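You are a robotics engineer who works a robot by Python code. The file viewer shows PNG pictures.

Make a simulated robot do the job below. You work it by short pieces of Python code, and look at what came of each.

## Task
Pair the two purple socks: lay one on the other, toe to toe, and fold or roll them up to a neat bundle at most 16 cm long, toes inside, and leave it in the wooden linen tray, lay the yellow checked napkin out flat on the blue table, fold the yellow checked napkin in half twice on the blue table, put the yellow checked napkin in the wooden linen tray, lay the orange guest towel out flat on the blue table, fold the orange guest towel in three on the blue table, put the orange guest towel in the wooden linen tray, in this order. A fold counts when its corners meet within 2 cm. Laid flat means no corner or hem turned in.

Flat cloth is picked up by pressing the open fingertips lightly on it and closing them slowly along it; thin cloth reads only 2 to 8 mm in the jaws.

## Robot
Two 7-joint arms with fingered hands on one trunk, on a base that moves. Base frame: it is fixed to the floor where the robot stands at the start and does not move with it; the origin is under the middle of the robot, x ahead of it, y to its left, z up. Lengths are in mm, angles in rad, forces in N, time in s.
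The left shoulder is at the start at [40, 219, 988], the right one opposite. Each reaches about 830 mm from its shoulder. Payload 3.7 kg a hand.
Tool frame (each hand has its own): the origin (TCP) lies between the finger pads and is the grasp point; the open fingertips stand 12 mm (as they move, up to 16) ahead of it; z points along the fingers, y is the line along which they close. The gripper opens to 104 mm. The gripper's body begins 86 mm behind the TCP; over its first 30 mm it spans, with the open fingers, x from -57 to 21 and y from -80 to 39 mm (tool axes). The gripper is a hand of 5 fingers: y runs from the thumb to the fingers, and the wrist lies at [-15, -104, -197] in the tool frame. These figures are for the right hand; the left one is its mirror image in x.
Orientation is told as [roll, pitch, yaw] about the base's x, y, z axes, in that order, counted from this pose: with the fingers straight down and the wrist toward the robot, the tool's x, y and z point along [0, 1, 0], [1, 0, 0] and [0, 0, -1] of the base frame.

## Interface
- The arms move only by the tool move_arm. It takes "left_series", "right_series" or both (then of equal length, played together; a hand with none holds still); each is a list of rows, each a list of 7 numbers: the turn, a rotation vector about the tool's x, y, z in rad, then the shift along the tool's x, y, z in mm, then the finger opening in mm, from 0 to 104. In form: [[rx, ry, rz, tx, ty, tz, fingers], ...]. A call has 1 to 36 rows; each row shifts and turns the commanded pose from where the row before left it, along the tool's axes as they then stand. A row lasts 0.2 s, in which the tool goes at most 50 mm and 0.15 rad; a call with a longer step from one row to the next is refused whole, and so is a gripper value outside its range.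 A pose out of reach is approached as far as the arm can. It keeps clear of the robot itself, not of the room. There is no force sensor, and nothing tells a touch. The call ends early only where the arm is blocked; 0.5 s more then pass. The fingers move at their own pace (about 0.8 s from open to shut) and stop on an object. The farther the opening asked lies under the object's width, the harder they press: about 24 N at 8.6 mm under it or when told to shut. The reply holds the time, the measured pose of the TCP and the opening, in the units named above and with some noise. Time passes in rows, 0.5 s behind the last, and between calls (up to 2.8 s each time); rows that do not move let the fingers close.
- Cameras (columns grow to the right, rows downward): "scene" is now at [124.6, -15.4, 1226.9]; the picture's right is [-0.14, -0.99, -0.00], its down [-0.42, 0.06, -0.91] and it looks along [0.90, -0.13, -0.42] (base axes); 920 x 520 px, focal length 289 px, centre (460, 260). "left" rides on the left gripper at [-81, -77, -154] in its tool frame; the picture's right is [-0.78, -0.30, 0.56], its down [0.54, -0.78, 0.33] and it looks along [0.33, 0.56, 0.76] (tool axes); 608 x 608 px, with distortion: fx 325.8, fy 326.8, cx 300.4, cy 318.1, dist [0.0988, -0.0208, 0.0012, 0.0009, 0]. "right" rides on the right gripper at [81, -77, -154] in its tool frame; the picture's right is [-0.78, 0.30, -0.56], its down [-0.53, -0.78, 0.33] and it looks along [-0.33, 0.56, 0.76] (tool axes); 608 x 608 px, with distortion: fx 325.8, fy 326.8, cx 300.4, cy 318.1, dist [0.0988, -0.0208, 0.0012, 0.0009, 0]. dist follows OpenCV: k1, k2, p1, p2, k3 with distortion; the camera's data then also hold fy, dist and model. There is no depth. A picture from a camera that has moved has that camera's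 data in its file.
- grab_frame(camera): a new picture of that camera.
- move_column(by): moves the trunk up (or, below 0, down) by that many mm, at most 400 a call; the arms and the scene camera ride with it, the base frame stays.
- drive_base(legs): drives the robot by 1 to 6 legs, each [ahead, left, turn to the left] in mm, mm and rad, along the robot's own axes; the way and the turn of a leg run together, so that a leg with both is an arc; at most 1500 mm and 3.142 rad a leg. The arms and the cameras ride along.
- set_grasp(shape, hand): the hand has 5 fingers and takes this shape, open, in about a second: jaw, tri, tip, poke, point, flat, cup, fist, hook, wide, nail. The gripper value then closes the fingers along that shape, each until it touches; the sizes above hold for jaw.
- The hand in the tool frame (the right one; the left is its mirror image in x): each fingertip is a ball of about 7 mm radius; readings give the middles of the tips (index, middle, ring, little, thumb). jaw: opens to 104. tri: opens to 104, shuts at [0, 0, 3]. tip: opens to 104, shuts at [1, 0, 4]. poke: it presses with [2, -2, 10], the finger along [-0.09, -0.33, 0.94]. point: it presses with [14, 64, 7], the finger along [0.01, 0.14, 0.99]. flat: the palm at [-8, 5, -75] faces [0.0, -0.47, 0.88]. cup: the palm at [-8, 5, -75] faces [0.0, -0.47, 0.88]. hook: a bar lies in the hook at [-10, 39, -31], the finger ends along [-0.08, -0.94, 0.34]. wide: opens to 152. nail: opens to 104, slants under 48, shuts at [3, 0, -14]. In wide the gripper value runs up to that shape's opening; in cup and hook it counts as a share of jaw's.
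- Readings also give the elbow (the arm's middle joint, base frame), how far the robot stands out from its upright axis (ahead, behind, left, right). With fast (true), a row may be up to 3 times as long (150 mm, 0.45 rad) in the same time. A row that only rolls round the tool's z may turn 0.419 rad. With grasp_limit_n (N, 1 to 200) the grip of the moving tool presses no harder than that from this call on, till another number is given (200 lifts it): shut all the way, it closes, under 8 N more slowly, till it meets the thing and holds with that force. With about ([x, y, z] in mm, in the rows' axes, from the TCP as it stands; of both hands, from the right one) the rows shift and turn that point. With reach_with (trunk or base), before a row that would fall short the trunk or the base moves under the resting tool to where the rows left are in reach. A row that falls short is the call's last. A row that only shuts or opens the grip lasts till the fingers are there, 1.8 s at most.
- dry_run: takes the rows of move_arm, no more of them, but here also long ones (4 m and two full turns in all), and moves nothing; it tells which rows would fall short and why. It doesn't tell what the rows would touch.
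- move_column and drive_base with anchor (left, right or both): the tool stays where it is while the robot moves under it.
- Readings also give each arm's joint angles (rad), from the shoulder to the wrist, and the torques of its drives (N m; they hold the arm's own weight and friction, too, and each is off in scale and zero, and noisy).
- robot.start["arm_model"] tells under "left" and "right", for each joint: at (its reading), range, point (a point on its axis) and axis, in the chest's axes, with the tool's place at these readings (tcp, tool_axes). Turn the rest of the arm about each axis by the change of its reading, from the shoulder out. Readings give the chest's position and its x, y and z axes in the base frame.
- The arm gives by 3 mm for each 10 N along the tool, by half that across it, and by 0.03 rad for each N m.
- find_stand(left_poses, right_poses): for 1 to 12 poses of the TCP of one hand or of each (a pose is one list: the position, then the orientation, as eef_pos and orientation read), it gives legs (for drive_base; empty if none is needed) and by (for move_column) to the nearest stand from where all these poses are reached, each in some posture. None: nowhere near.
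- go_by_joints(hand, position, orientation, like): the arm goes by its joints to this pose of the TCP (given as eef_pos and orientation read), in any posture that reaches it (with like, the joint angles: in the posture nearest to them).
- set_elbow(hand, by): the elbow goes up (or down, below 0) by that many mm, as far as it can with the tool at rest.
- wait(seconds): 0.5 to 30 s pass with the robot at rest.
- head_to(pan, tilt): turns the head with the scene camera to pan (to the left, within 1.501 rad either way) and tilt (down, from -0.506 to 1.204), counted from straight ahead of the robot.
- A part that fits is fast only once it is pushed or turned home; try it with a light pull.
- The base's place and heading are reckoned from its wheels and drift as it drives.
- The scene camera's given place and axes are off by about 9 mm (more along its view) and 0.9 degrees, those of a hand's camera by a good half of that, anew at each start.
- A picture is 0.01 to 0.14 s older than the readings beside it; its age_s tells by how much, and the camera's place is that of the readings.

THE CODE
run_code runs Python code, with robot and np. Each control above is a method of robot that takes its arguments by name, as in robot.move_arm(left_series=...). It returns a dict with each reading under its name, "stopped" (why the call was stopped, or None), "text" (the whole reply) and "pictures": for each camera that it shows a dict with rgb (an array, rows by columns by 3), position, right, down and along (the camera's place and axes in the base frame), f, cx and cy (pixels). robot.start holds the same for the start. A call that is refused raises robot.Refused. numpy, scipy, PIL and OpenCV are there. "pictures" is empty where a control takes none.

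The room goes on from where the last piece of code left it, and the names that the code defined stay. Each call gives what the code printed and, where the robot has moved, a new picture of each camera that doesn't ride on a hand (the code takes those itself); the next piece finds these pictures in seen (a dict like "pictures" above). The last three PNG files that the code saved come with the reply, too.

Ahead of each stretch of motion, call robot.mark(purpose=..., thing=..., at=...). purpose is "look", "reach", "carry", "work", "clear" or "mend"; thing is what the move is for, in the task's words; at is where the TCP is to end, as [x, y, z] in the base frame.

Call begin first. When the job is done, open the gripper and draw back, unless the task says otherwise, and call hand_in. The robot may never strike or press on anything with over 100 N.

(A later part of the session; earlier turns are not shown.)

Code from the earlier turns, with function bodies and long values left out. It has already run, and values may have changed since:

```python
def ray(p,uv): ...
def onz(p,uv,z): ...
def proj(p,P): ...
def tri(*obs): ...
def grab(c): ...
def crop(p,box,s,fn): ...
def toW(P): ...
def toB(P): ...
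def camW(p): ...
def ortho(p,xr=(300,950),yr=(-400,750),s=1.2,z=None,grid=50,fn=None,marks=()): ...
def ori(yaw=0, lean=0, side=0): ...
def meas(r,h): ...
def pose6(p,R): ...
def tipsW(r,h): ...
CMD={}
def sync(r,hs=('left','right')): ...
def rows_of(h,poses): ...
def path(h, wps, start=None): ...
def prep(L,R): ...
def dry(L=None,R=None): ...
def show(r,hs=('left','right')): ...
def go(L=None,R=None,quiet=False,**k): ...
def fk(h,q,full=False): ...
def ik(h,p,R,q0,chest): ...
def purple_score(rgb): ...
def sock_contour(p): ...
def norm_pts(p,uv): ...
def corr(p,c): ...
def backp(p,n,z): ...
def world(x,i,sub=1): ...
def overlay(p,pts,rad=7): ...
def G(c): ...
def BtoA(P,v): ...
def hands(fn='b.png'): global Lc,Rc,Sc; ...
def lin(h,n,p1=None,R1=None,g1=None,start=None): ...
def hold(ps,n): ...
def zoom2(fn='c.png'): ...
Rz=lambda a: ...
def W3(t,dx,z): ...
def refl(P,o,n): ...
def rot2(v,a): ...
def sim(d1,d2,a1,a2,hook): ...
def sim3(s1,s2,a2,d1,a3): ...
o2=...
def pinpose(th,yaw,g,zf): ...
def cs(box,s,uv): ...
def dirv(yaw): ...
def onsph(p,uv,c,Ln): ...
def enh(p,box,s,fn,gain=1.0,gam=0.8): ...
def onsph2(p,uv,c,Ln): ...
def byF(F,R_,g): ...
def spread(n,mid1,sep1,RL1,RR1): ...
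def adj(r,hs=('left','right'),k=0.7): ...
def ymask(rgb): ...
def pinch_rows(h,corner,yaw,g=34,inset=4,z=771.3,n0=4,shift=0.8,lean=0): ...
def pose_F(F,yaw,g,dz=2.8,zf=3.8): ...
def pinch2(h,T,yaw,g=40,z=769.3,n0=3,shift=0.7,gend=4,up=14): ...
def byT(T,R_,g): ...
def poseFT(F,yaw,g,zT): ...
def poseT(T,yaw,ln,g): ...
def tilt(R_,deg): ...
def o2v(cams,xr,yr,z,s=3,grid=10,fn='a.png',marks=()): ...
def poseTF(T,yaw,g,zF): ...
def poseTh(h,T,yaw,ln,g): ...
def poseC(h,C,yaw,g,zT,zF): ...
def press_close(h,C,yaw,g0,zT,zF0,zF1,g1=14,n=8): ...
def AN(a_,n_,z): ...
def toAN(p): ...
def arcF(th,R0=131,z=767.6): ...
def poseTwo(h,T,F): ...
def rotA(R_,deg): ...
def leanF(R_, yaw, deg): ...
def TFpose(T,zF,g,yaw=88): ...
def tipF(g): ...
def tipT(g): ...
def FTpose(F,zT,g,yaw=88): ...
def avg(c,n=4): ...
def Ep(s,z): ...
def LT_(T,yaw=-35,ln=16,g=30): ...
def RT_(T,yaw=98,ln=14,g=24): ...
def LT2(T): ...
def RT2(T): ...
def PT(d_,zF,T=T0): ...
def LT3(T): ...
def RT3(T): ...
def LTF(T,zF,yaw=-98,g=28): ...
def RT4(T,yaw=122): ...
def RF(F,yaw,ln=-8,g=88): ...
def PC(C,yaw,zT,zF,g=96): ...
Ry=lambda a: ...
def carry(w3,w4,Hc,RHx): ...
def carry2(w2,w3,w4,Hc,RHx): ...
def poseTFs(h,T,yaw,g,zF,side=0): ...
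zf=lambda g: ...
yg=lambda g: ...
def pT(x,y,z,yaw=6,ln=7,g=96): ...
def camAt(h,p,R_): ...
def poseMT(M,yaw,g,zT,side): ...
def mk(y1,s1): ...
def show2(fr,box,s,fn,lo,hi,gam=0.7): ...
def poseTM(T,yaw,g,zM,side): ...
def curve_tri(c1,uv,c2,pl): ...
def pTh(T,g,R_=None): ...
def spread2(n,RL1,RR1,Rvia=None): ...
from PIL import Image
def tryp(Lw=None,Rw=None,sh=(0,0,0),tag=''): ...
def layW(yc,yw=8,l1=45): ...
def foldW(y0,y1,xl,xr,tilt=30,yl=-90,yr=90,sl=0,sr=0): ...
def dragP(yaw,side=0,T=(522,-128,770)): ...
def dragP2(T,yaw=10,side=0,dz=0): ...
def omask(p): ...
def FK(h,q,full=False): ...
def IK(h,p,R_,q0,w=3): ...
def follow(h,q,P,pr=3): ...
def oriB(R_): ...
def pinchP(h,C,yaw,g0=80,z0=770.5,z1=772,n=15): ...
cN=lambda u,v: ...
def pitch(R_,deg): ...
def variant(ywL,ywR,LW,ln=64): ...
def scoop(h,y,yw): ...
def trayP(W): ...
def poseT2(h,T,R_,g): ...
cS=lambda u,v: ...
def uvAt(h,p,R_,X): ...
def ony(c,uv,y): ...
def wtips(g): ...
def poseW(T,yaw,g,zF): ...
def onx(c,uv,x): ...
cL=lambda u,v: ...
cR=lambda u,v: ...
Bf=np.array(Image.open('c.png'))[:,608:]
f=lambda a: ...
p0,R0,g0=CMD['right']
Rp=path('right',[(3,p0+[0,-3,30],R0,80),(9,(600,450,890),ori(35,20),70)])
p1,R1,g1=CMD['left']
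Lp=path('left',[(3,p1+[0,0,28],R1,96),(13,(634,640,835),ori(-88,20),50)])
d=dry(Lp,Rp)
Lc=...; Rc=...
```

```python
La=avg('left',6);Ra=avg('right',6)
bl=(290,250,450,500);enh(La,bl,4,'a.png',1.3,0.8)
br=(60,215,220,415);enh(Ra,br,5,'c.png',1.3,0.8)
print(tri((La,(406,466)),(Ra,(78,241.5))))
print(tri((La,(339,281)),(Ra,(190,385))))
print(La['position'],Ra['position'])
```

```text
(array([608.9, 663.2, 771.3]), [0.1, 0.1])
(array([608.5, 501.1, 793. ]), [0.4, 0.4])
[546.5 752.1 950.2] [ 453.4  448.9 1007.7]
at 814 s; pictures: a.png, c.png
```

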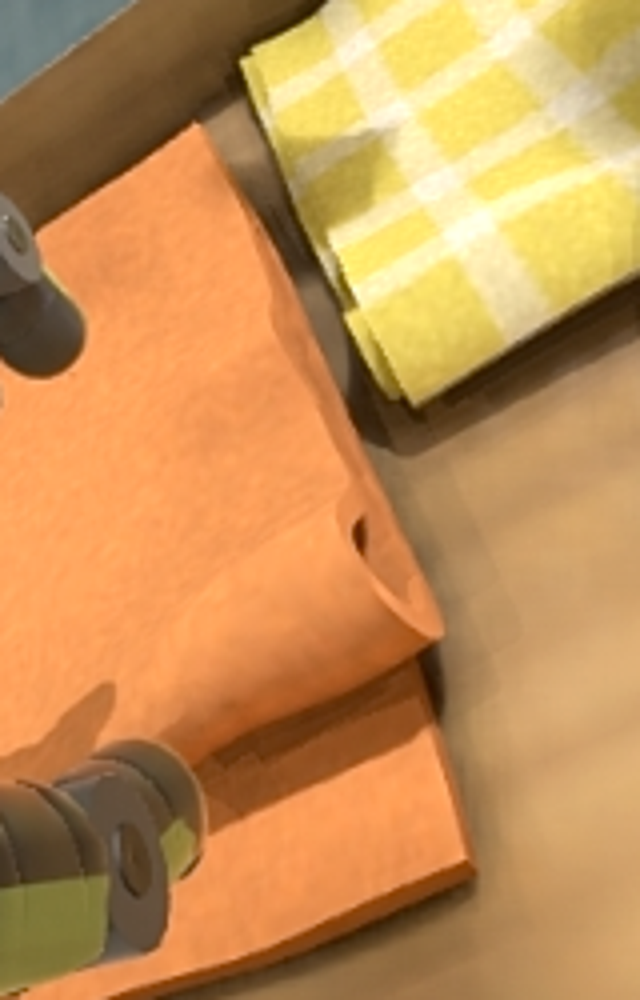

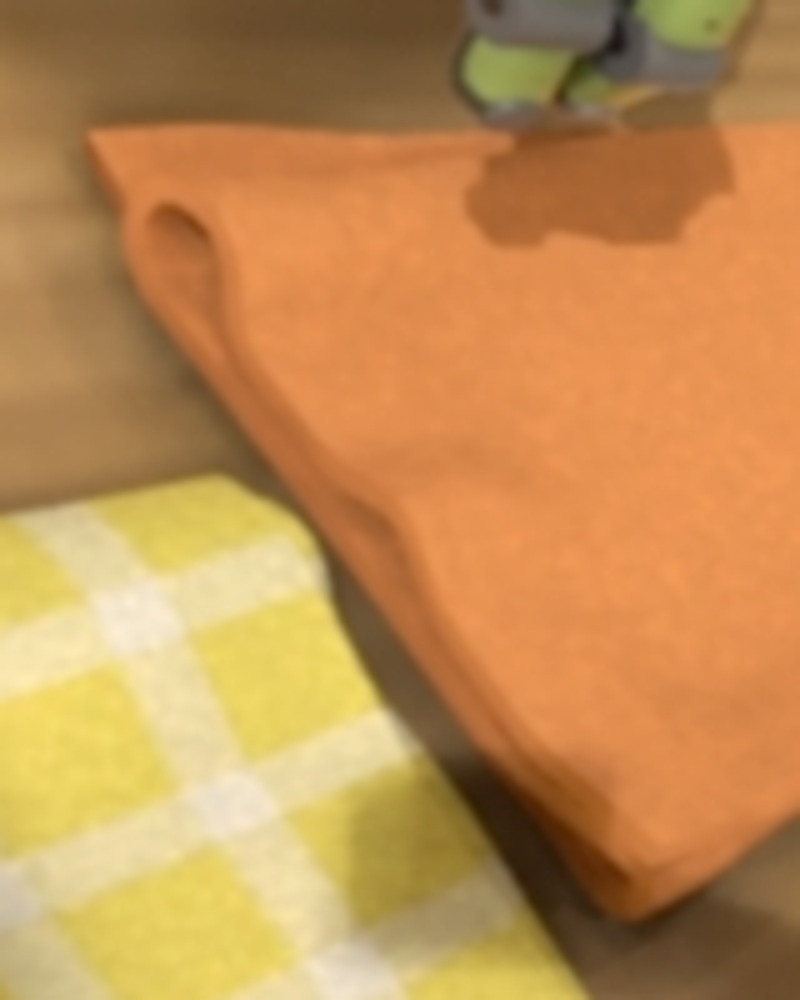

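```python
for x in (600,605,610):
    print('x',x)
    print(' L',[tuple(onx(La,cs(bl,4,u),x)[1:]) for u in [(352,490),(338,520),(350,560),(385,608),(420,632),(442,636),(430,600),(470,862),(196,124)]])
    print(' R',[tuple(onx(Ra,cs(br,5,u),x)[1:]) for u in [(90,133),(125,230),(135,195),(170,180),(215,205),(232,260),(240,330),(650,870),(630,918)]])
o2([La,Ra],(560,760),(480,700),785,s=3)
```

```text
x 600
 L [(np.float64(616.1), np.float64(793.0)), (np.float64(628.4), np.float64(803.0)), (np.float64(635.6), np.float64(803.0)), (np.float64(639.3), np.float64(795.1)), (np.float64(637.1), np.float64(783.7)), (np.float64(632.7), np.float64(774.1)), (np.float64(625.8), np.float64(773.7)), (np.float64(674.7), np.float64(794.2)), (np.float64(536.9), np.float64(815.6))]
 R [(np.float64(650.8), np.float64(785.0)), (np.float64(636.1), np.float64(778.5)), (np.float64(637.1), np.float64(785.8)), (np.float64(631.8), np.float64(795.3)), (np.float64(621.7), np.float64(801.1)), (np.float64(614.1), np.float64(797.1)), (np.float64(606.6), np.float64(789.2)), (np.float64(496.3), np.float64(801.7)), (np.float64(493.4), np.float64(792.0))]
x 605
 L [(np.float64(603.3), np.float64(778.3)), (np.float64(616.8), np.float64(789.2)), (np.float64(624.8), np.float64(789.3)), (np.float64(628.8), np.float64(780.6)), (np.float64(626.4), np.float64(768.1)), (np.float64(621.5), np.float64(757.7)), (np.float64(614.0), np.float64(757.2)), (np.float64(667.5), np.float64(779.7)), (np.float64(516.8), np.float64(803.1))]
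 R [(np.float64(657.7), np.float64(777.4)), (np.float64(642.5), np.float64(770.7)), (np.float64(643.5), np.float64(778.2)), (np.float64(638.1), np.float64(788.1)), (np.float64(627.6), np.float64(794.1)), (np.float64(619.8), np.float64(790.0)), (np.float64(612.0), np.float64(781.7)), (np.float64(497.9), np.float64(794.7)), (np.float64(494.9), np.float64(784.6))]
x 610
 L [(np.float64(590.6), np.float64(763.6)), (np.float64(605.3), np.float64(775.4)), (np.float64(613.9), np.float64(775.5)), (np.float64(618.2), np.float64(766.1)), (np.float64(615.6), np.float64(752.5)), (np.float64(610.4), np.float64(741.2)), (np.float64(602.2), np.float64(740.7)), (np.float64(660.2), np.float64(765.1)), (np.float64(496.7), np.float64(790.5))]
 R [(np.float64(664.6), np.float64(769.8)), (np.float64(648.8), np.float64(762.9)), (np.float64(649.9), np.float64(770.6)), (np.float64(644.3), np.float64(780.8)), (np.float64(633.5), np.float64(787.0)), (np.float64(625.4), np.float64(782.8)), (np.float64(617.4), np.float64(774.3)), (np.float64(499.6), np.float64(787.7)), (np.float64(496.4), np.float64(777.3))]
at 814 s; pictures: a.png
```

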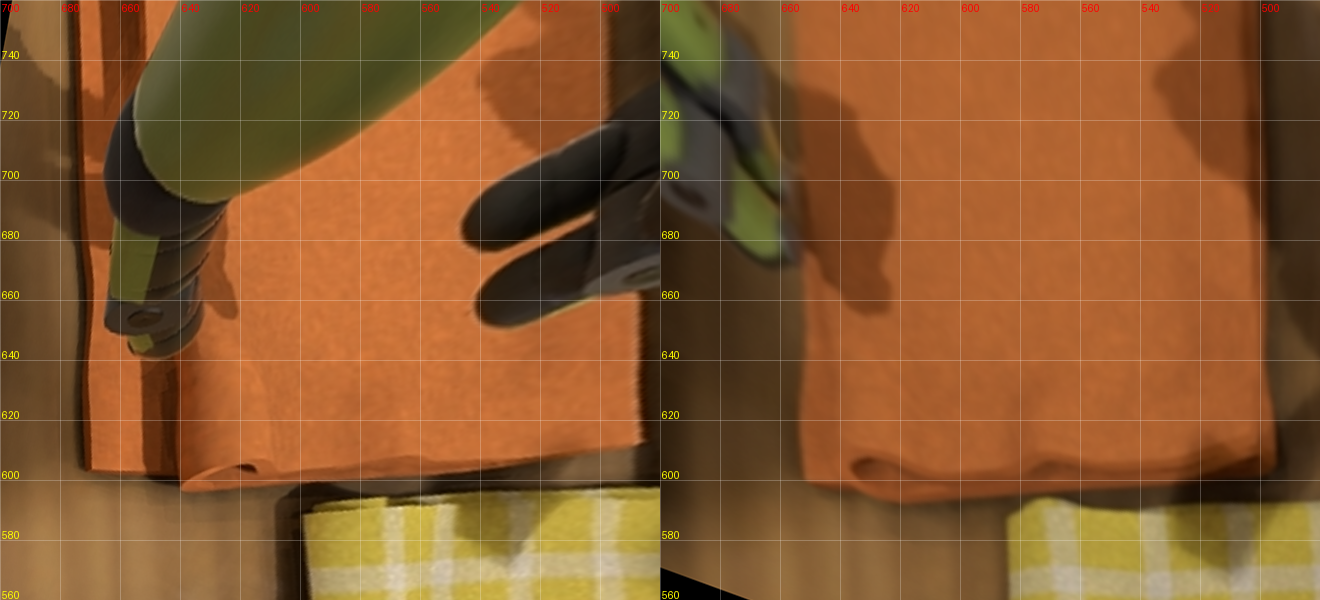

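```python
def poseF2(h,F,R_,g):
    t=tipF(g)*([-1,1,1] if h=='left' else [1,1,1]);return np.array(F,float)-R_@t,R_,g
Rg=ori(-88,14)
p1=poseF2('left',(625,609,790.5),Rg,32);print(p1[0],p1[0]+Rg@tipT(32))
L=path('left',[(2,p1[0]+[1,2,18],Rg,36),(3,*p1)])
d=dry(L)
robot.mark(purpose='reach',thing='orange guest towel',at=list(toB(p1[0])))
r=go(L);print(tipsW(r,'left').round(1))
hands();enh(Rc,br,5,'c.png',1.3,0.8)
```

```text
[624.7 632.4 789.1] [624.4 653.9 780.4]
left_series 5 max step 15.1 max turn 0.052
every row is in reach
left fingertips at the last pose, as now bent (base frame): [[978.0, -128.0, 794.0], [996.0, -132.0, 793.0], [1026.0, -87.0, 842.0], [1038.0, -88.0, 848.0], [1005.0, -71.0, 779.0]]
t 816.0
left at [620.3 631.8 788.9] err [-4.4 -0.6 -0.2] rot err(mrad) [-9.6 -0.3 -5.1] w 32.8 cmd 32.0 tipz [791.1 791.8 841.9 847.  782. ]
    q [0.951, 0.681, -1.346, 1.197, 2.155, -0.937, -1.508] tau [13.2, 3.62, 6.36, 2.91, 0.62, -0.05, 0.13]
[[612.8 609.6 791.1]
 [630.1 609.7 791.8]
 [644.8 653.4 841.9]
 [655.2 656.5 847. ]
 [620.1 650.1 782. ]]
at 816 s; pictures: scene, b.png, c.png
```

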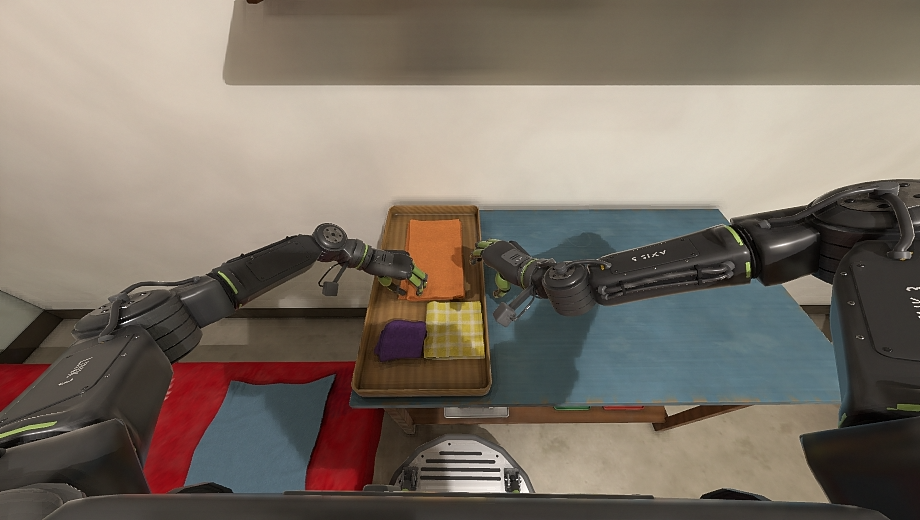

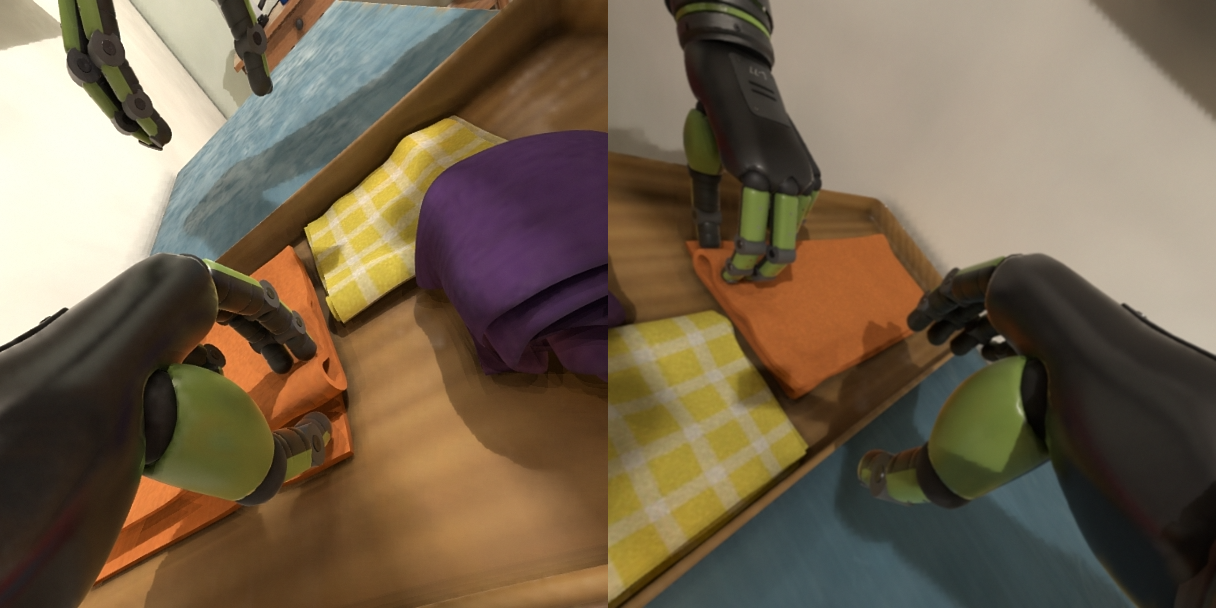

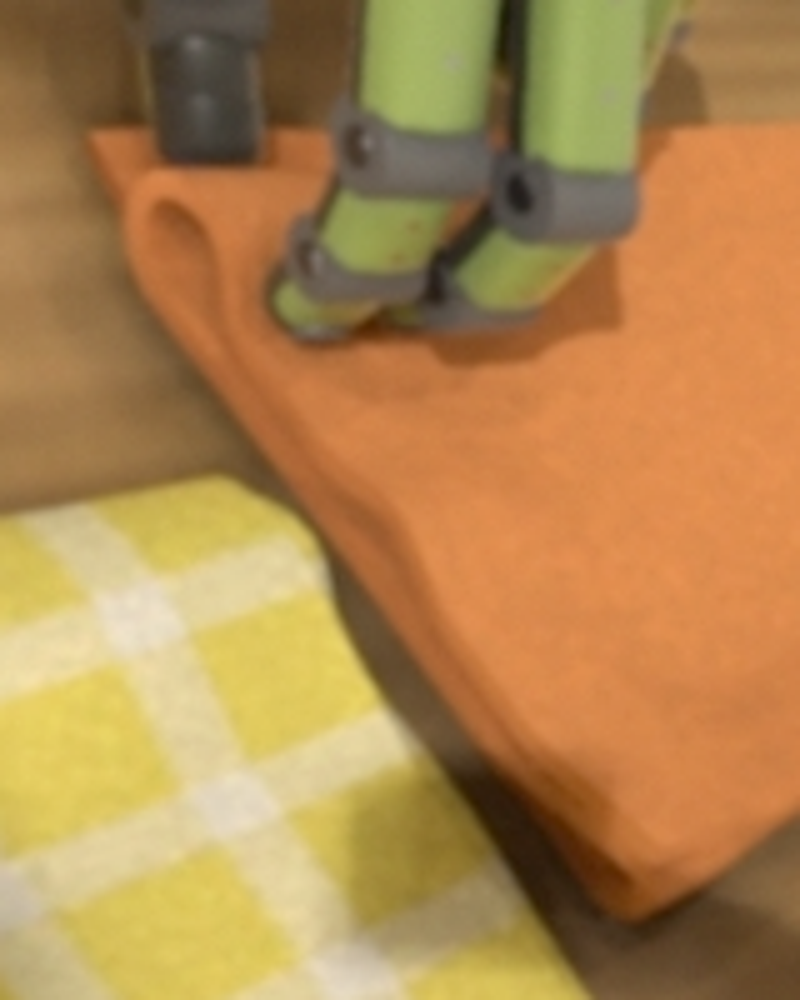

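```python
L=[]
for g,y,z in [(28,609.3,789),(23,610,788.5),(18,611,788.3),(13,612,788.2),(8,613,788),(4,614,788),(0,615,788)]:
    L.append(poseF2('left',(625,y,z),Rg,g))
L=hold(L,1)
robot.mark(purpose='mend',thing='orange guest towel',at=list(toB(L[-1][0])))
r=go(L,grasp_limit_n=14);print(tipsW(r,'left').round(1))
hands();enh(Rc,br,5,'c.png',1.3,0.8);enh(Lc,(250,230,410,480),4,'a.png',1.3,0.8)
```

```text
t 818.1
left at [620.6 623.1 790.5] err [-4.6  0.3  0.4] rot err(mrad) [-7.6 -0.3 -4.1] w 10.7 cmd 0 tipz [790.1 791.1 848.8 854.5 786.7]
    q [0.953, 0.668, -1.347, 1.206, 2.142, -0.923, -1.487] tau [13.55, 2.98, 5.74, 2.63, 0.67, -0.02, 0.08]
[[611.8 611.2 790.1]
 [631.2 612.8 791.1]
 [644.5 645.3 848.8]
 [655.9 647.4 854.5]
 [619.5 629.5 786.7]]
at 818 s; pictures: scene, b.png, c.png, a.png
```

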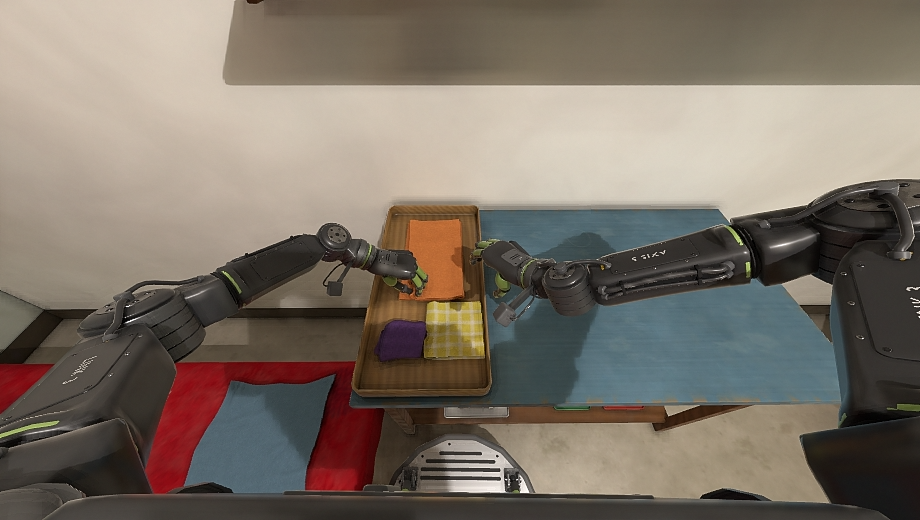

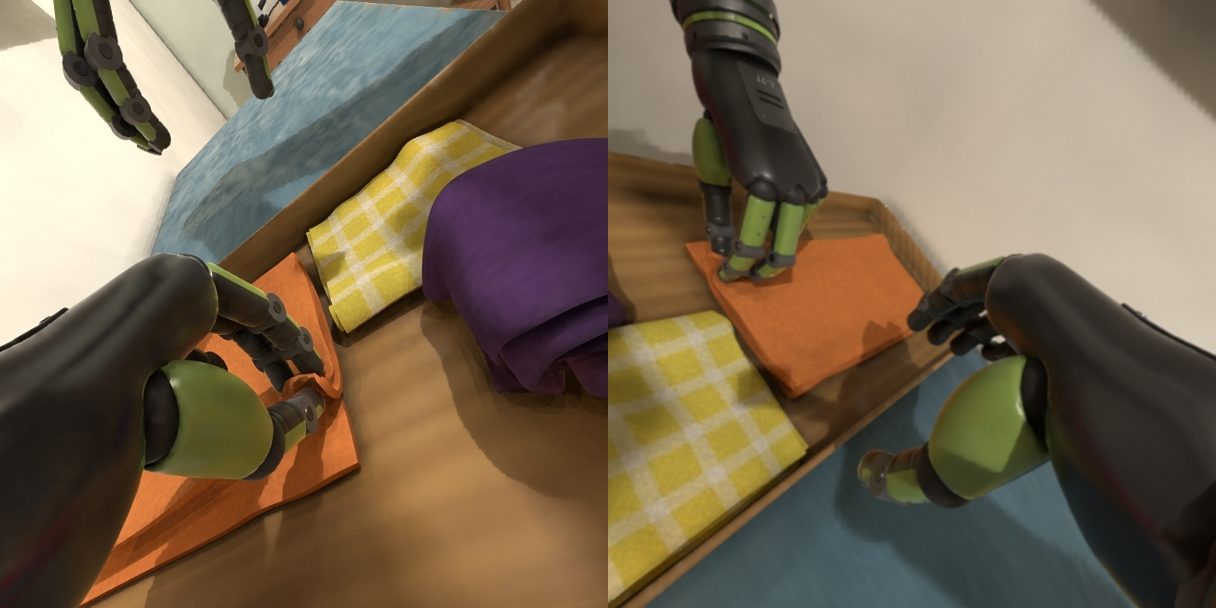

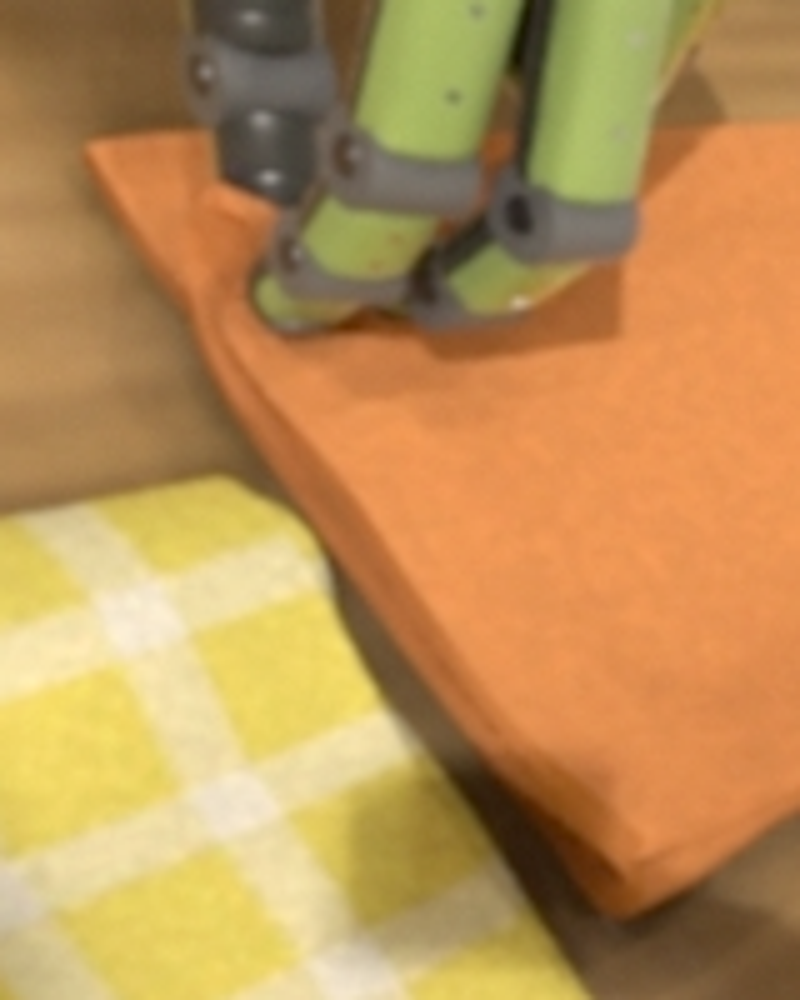

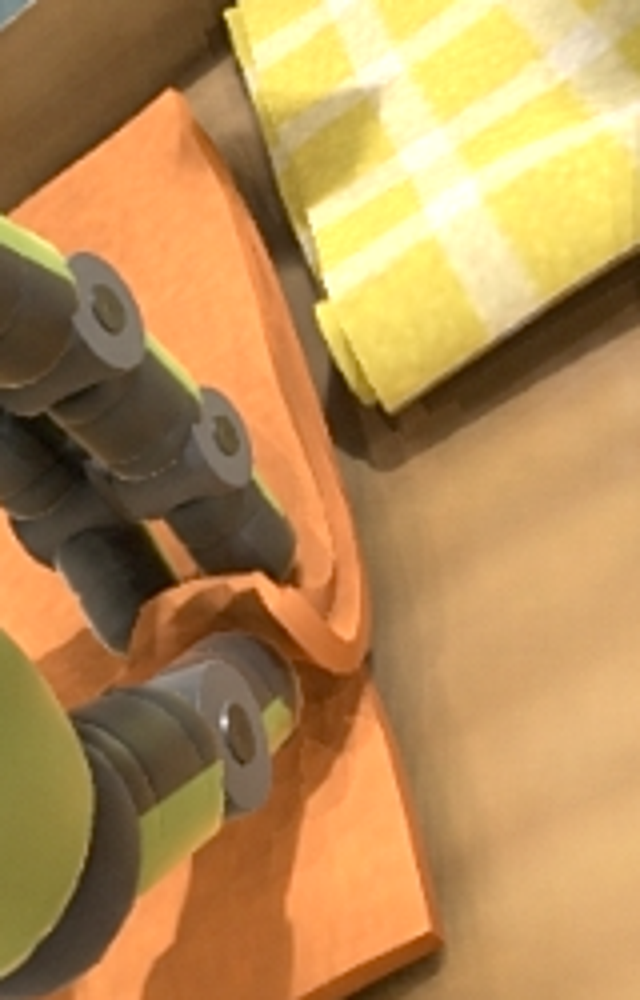

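```python
p0=CMD['left'][0].copy()
L=path('left',[(2,p0+[0,4,7],None,None),(3,p0+[1,15,8],None,None)])
robot.mark(purpose='mend',thing='orange guest towel',at=list(toB(L[-1][0])))
r=go(L);print(tipsW(r,'left').round(1))
hands();enh(Rc,br,5,'c.png',1.3,0.8);enh(Lc,(250,230,410,480),4,'a.png',1.0,0.9)
```

```text
t 819.8
left at [621.8 638.9 798.3] err [-4.4  1.2  0.2] rot err(mrad) [-9.6 -0.3 -4.1] w 10.7 cmd 0.0 tipz [797.9 798.9 860.1 864.8 794.5]
    q [0.958, 0.696, -1.328, 1.21, 2.149, -0.956, -1.496] tau [13.58, 3.45, 5.56, 2.9, 0.52, 0.08, 0.1]
[[613.  627.1 797.9]
 [632.3 628.7 798.9]
 [645.8 660.5 860.1]
 [658.1 663.4 864.8]
 [620.7 645.4 794.5]]
at 820 s; pictures: scene, b.png, c.png, a.png
```

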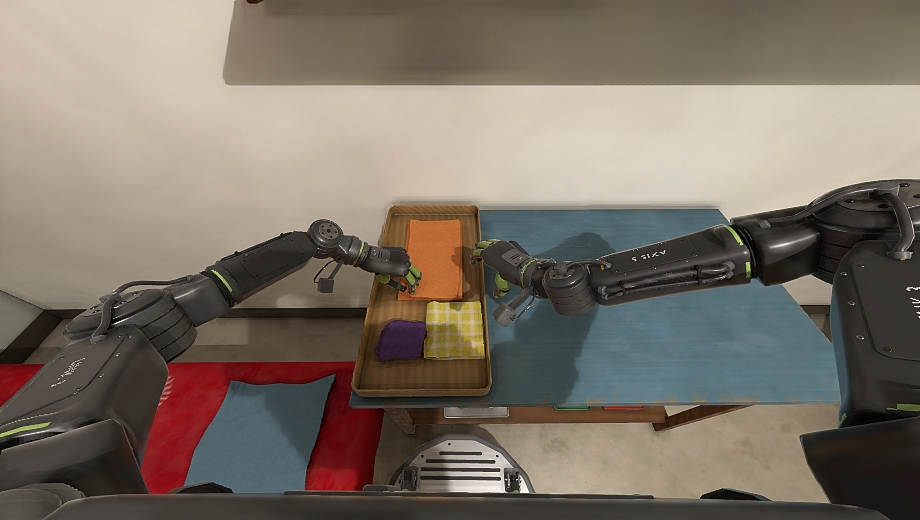

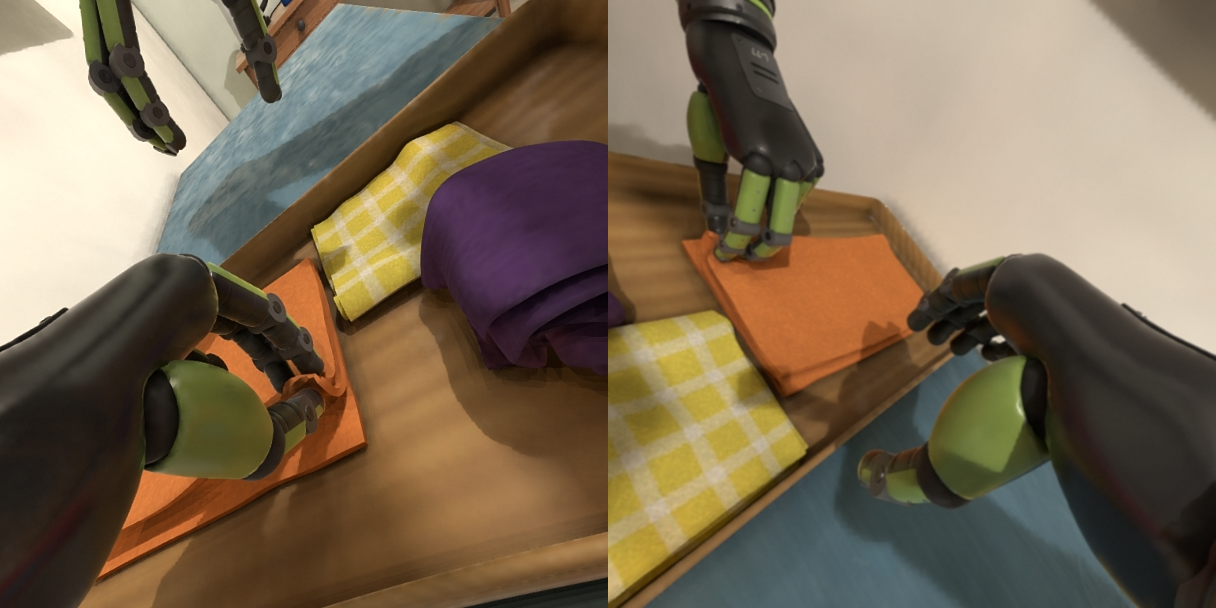

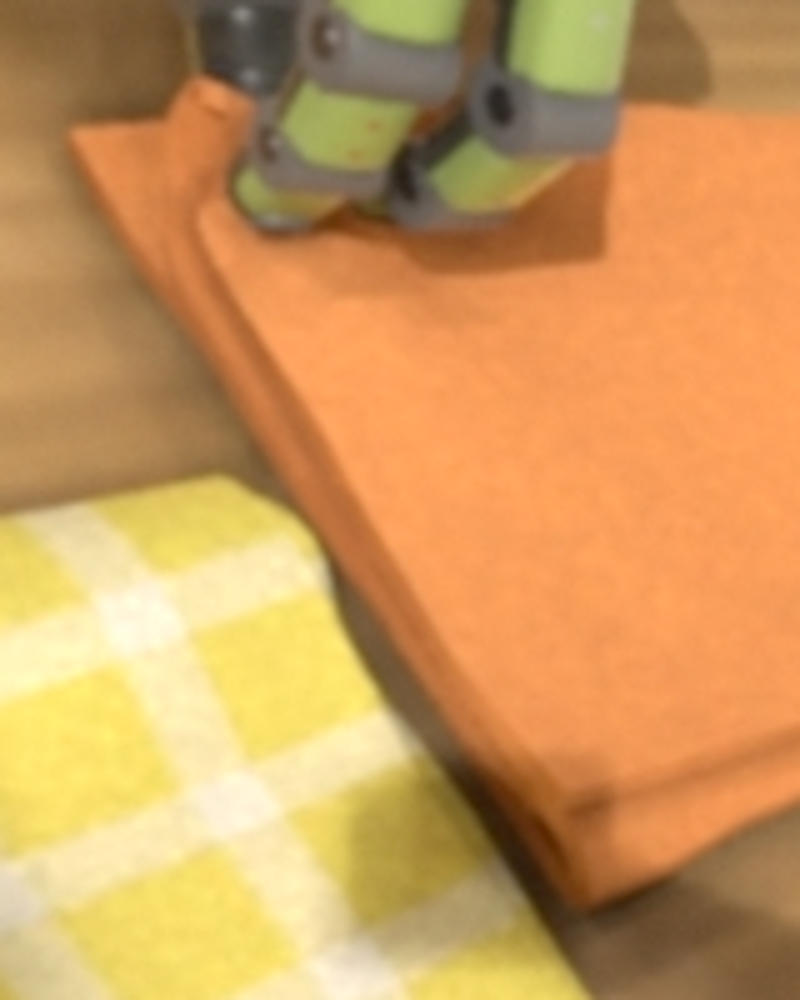

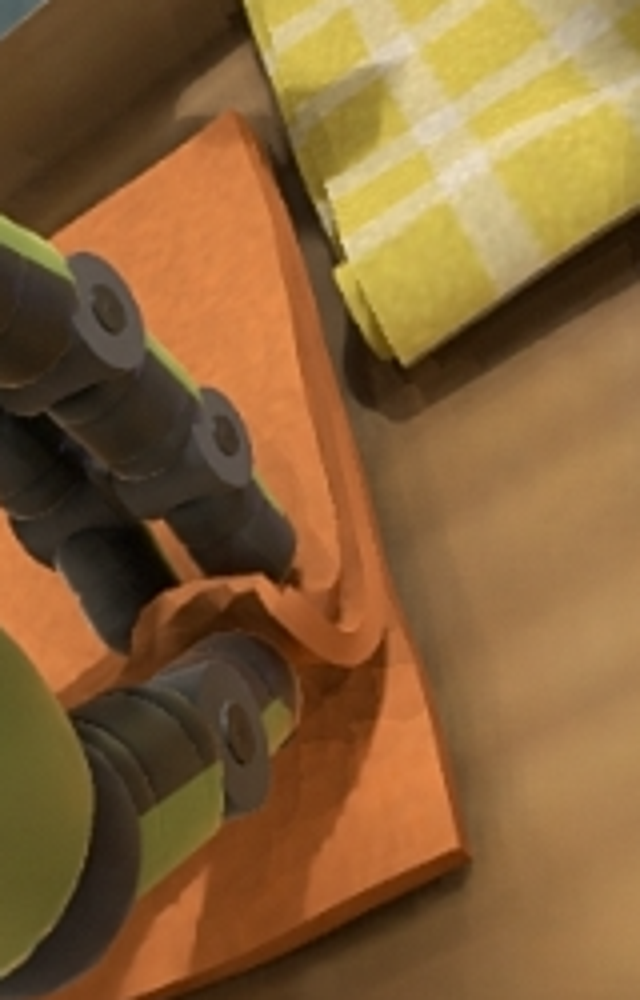

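```python
La=avg('left',6);Ra=avg('right',6)
b2=(250,230,410,480)
print('bottom NL',tri((La,cs(b2,4,(464,850))),(Ra,cs(br,5,(72,135)))))
print('top NR',tri((La,cs(b2,4,(232,115))),(Ra,cs(br,5,(572,800)))))
print([ (z,onz(Ra,cs(br,5,(572,800)),z).round(1)) for z in (784,788,792)])
print([ (z,onz(Ra,cs(br,5,(590,905)),z).round(1)) for z in (770,775,780)])
print('apex',tri((La,cs(b2,4,(258,578))),(Ra,cs(br,5,(200,82)))))
enh(Ra,(150,340,230,410),12,'c.png',1.1,0.9)
o2([La,Ra],(560,760),(480,700),780,s=3)
```

```text
bottom NL (array([605.4, 663.8, 769.8]), [1.2, 1.2])
top NR (array([604.8, 515.3, 785.6]), [1.2, 1.2])
[(784, array([607.4, 515.9, 784. ])), (788, array([604.6, 514.7, 788. ])), (792, array([601.9, 513.5, 792. ]))]
[(770, array([610. , 502.7, 770. ])), (775, array([606.7, 501.6, 775. ])), (780, array([603.4, 500.5, 780. ]))]
apex (array([605.1, 641.2, 807.2]), [0.2, 0.2])
at 820 s; pictures: c.png, a.png
```

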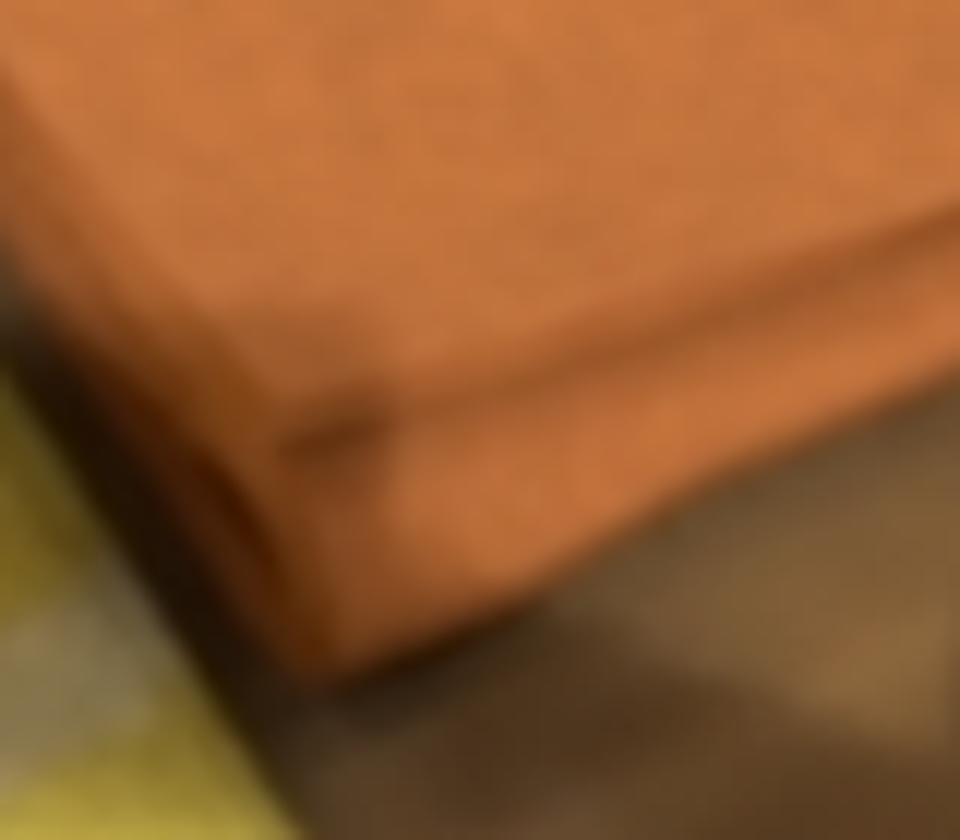

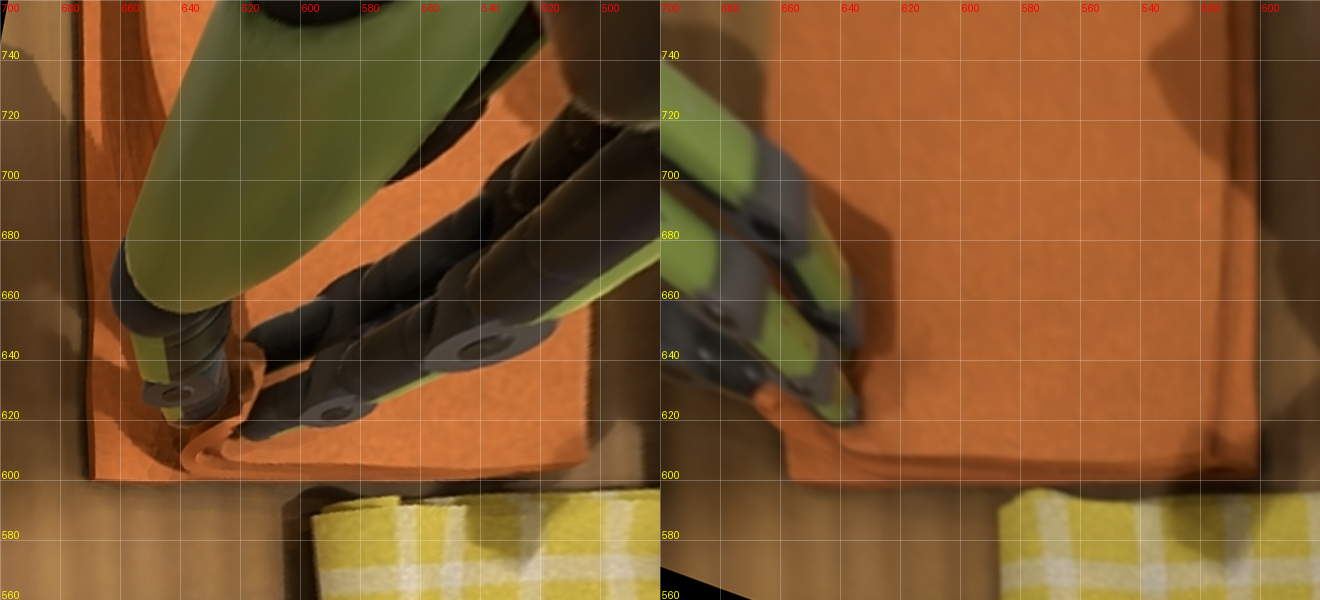

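```python
p0=CMD['left'][0].copy()
L=path('left',[(3,p0+[0,10,0],None,None),(2,p0+[0,14,-7],None,None)])
robot.mark(purpose='mend',thing='orange guest towel',at=list(toB(L[-1][0])))
r=go(L);print(tipsW(r,'left').round(1))
hands();enh(Rc,(50,205,210,405),5,'c.png',1.1,0.8);enh(Lc,(250,230,410,480),4,'a.png',1.0,0.9)
```

```text
t 821.0
left at [621.6 651.4 790.6] err [-4.6 -0.4 -0.5] rot err(mrad) [-9.6 -0.3 -5.1] w 10.7 cmd 0.0 tipz [790.2 791.2 852.4 857.1 786.8]
    q [0.956, 0.709, -1.342, 1.178, 2.185, -0.972, -1.546] tau [13.07, 4.89, 5.86, 2.69, 0.62, -0.12, 0.04]
[[612.8 639.5 790.2]
 [632.1 641.1 791.2]
 [645.7 672.9 852.4]
 [657.9 675.8 857.1]
 [620.5 657.8 786.8]]
at 821 s; pictures: scene, b.png, c.png, a.png
```

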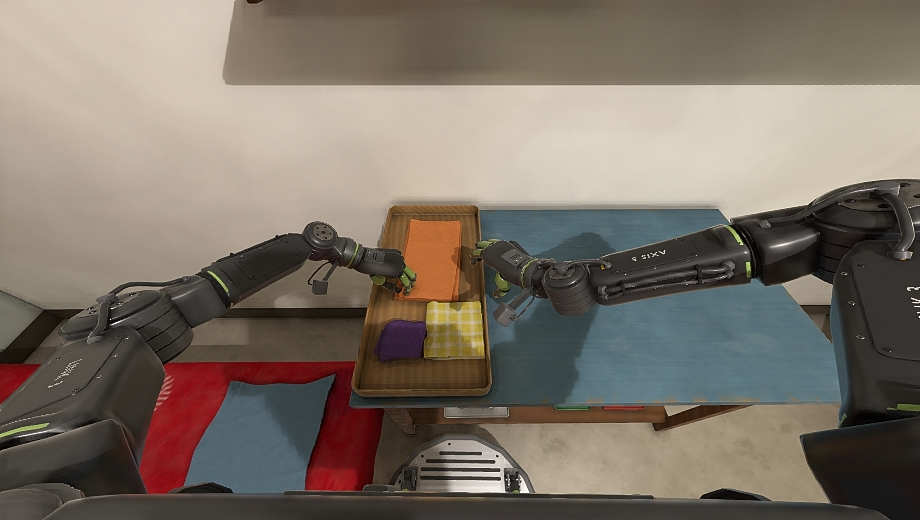

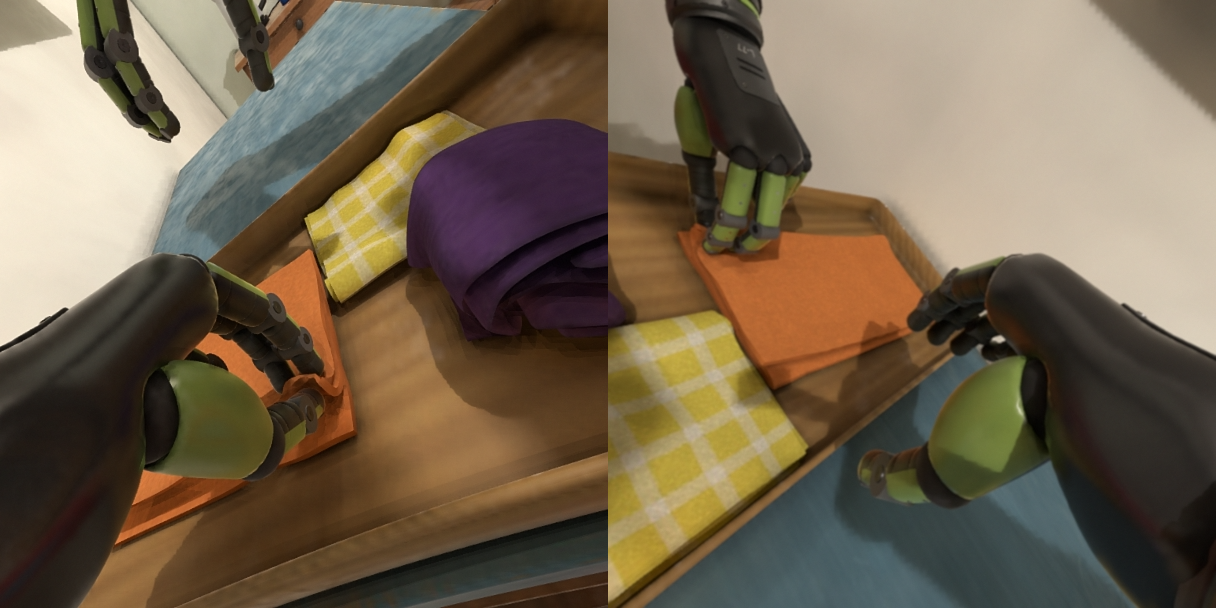

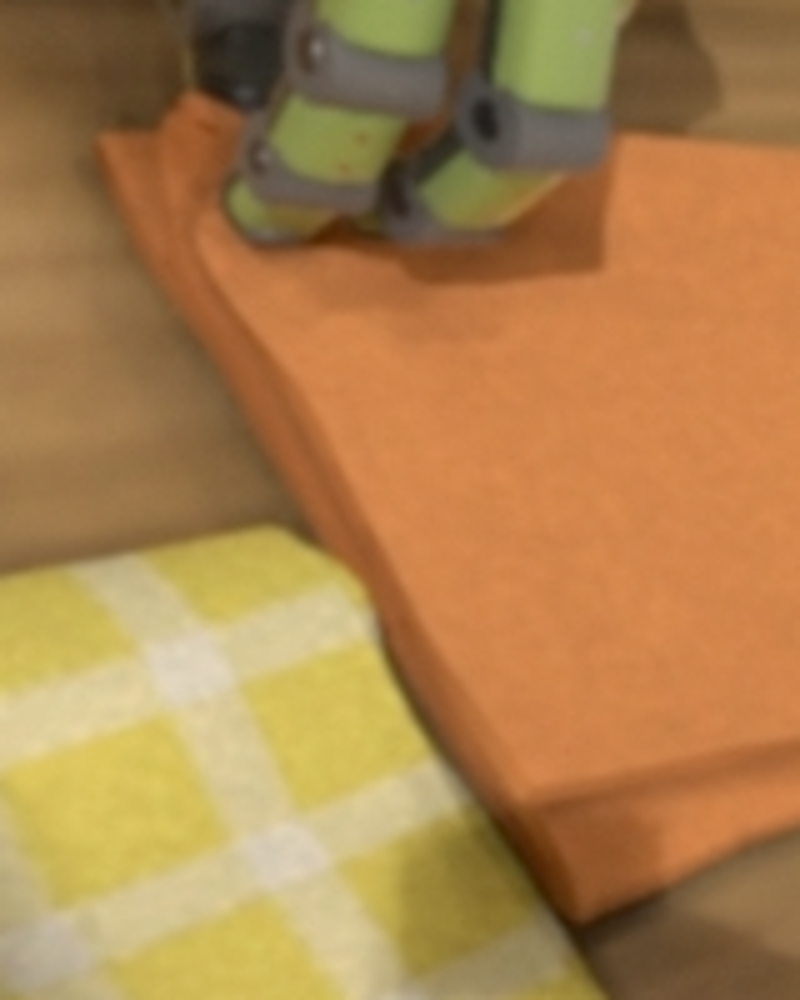

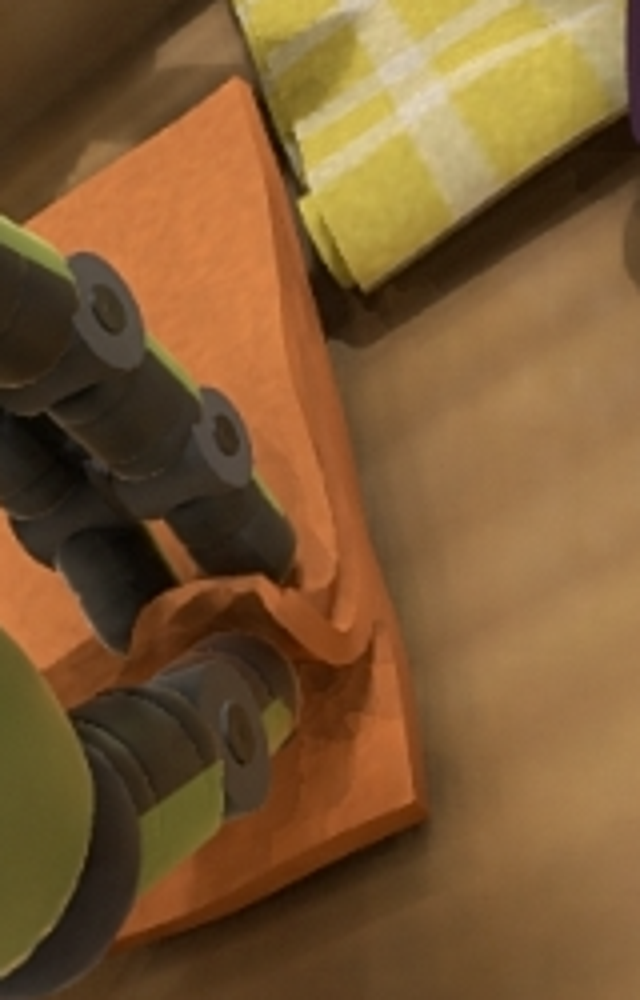

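```python
La=avg('left',6);Ra=avg('right',6)
b3=(50,205,210,405)
print('bottom NL',tri((La,cs(b2,4,(422,808))),(Ra,cs(b3,5,(100,140)))))
print('top NR',tri((La,cs(b2,4,(240,80))),(Ra,cs(b3,5,(525,808)))))
print([ (z,onz(Ra,cs(b3,5,(582,920)),z).round(1)) for z in (770,775,780)])
print('apex',tri((La,cs(b2,4,(258,578))),(Ra,cs(b3,5,(190,92)))))
o2([La,Ra],(560,920),(480,700),780,s=2.5)
```

```text
bottom NL (array([606.3, 673.3, 770.5]), [1.1, 1.1])
top NR (array([597.3, 527.8, 784.3]), [0.1, 0.1])
[(770, array([604.9, 511.9, 770. ])), (775, array([601.7, 510.6, 775. ])), (780, array([598.5, 509.3, 780. ]))]
apex (array([604.5, 654.7, 801.6]), [0.1, 0.1])
at 821 s; pictures: a.png
```

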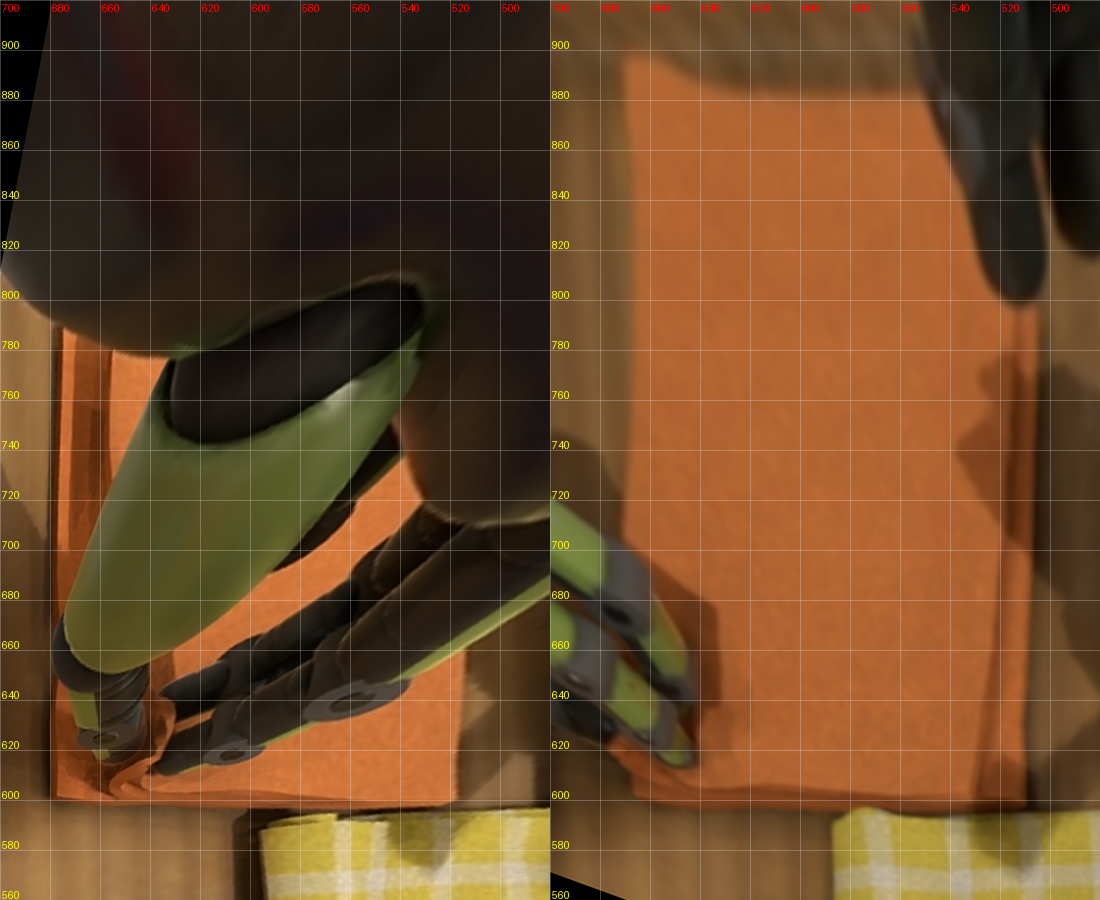

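```python
F0=CMD['left'][0]+Rg@(tipF(0)*[-1,1,1]);print(F0)
L=[poseF2('left',F0+d,Rg,g) for d,g in [([0,-3,1],9),([0,-4,2],18),([0,-4,5],28),([0,-4,11],38)]]
pe=np.array([634.,660,845])
L+=path('left',[(3,pe,ori(-88,18),50)],start=L[-1])
robot.mark(purpose='clear',thing='orange guest towel',at=list(toB(pe)))
r=go(L)
hands();enh(Rc,b3,5,'c.png',1.1,0.8);enh(Lc,(290,230,450,480),4,'a.png',1.2,0.9)
```

```text
[626. 644. 789.]
t 822.8
left at [629.6 661.6 844.8] err [-4.4  1.6 -0.2] rot err(mrad) [-6.   3.6 -5.4] w 49.0 cmd 50.0 tipz [851.2 850.5 894.6 900.3 831.1]
    q [1.007, 0.771, -1.302, 1.23, 2.253, -1.037, -1.524] tau [13.3, 4.07, 6.99, 2.45, 0.69, -0.1, 0.03]
at 823 s; pictures: scene, b.png, c.png, a.png
```

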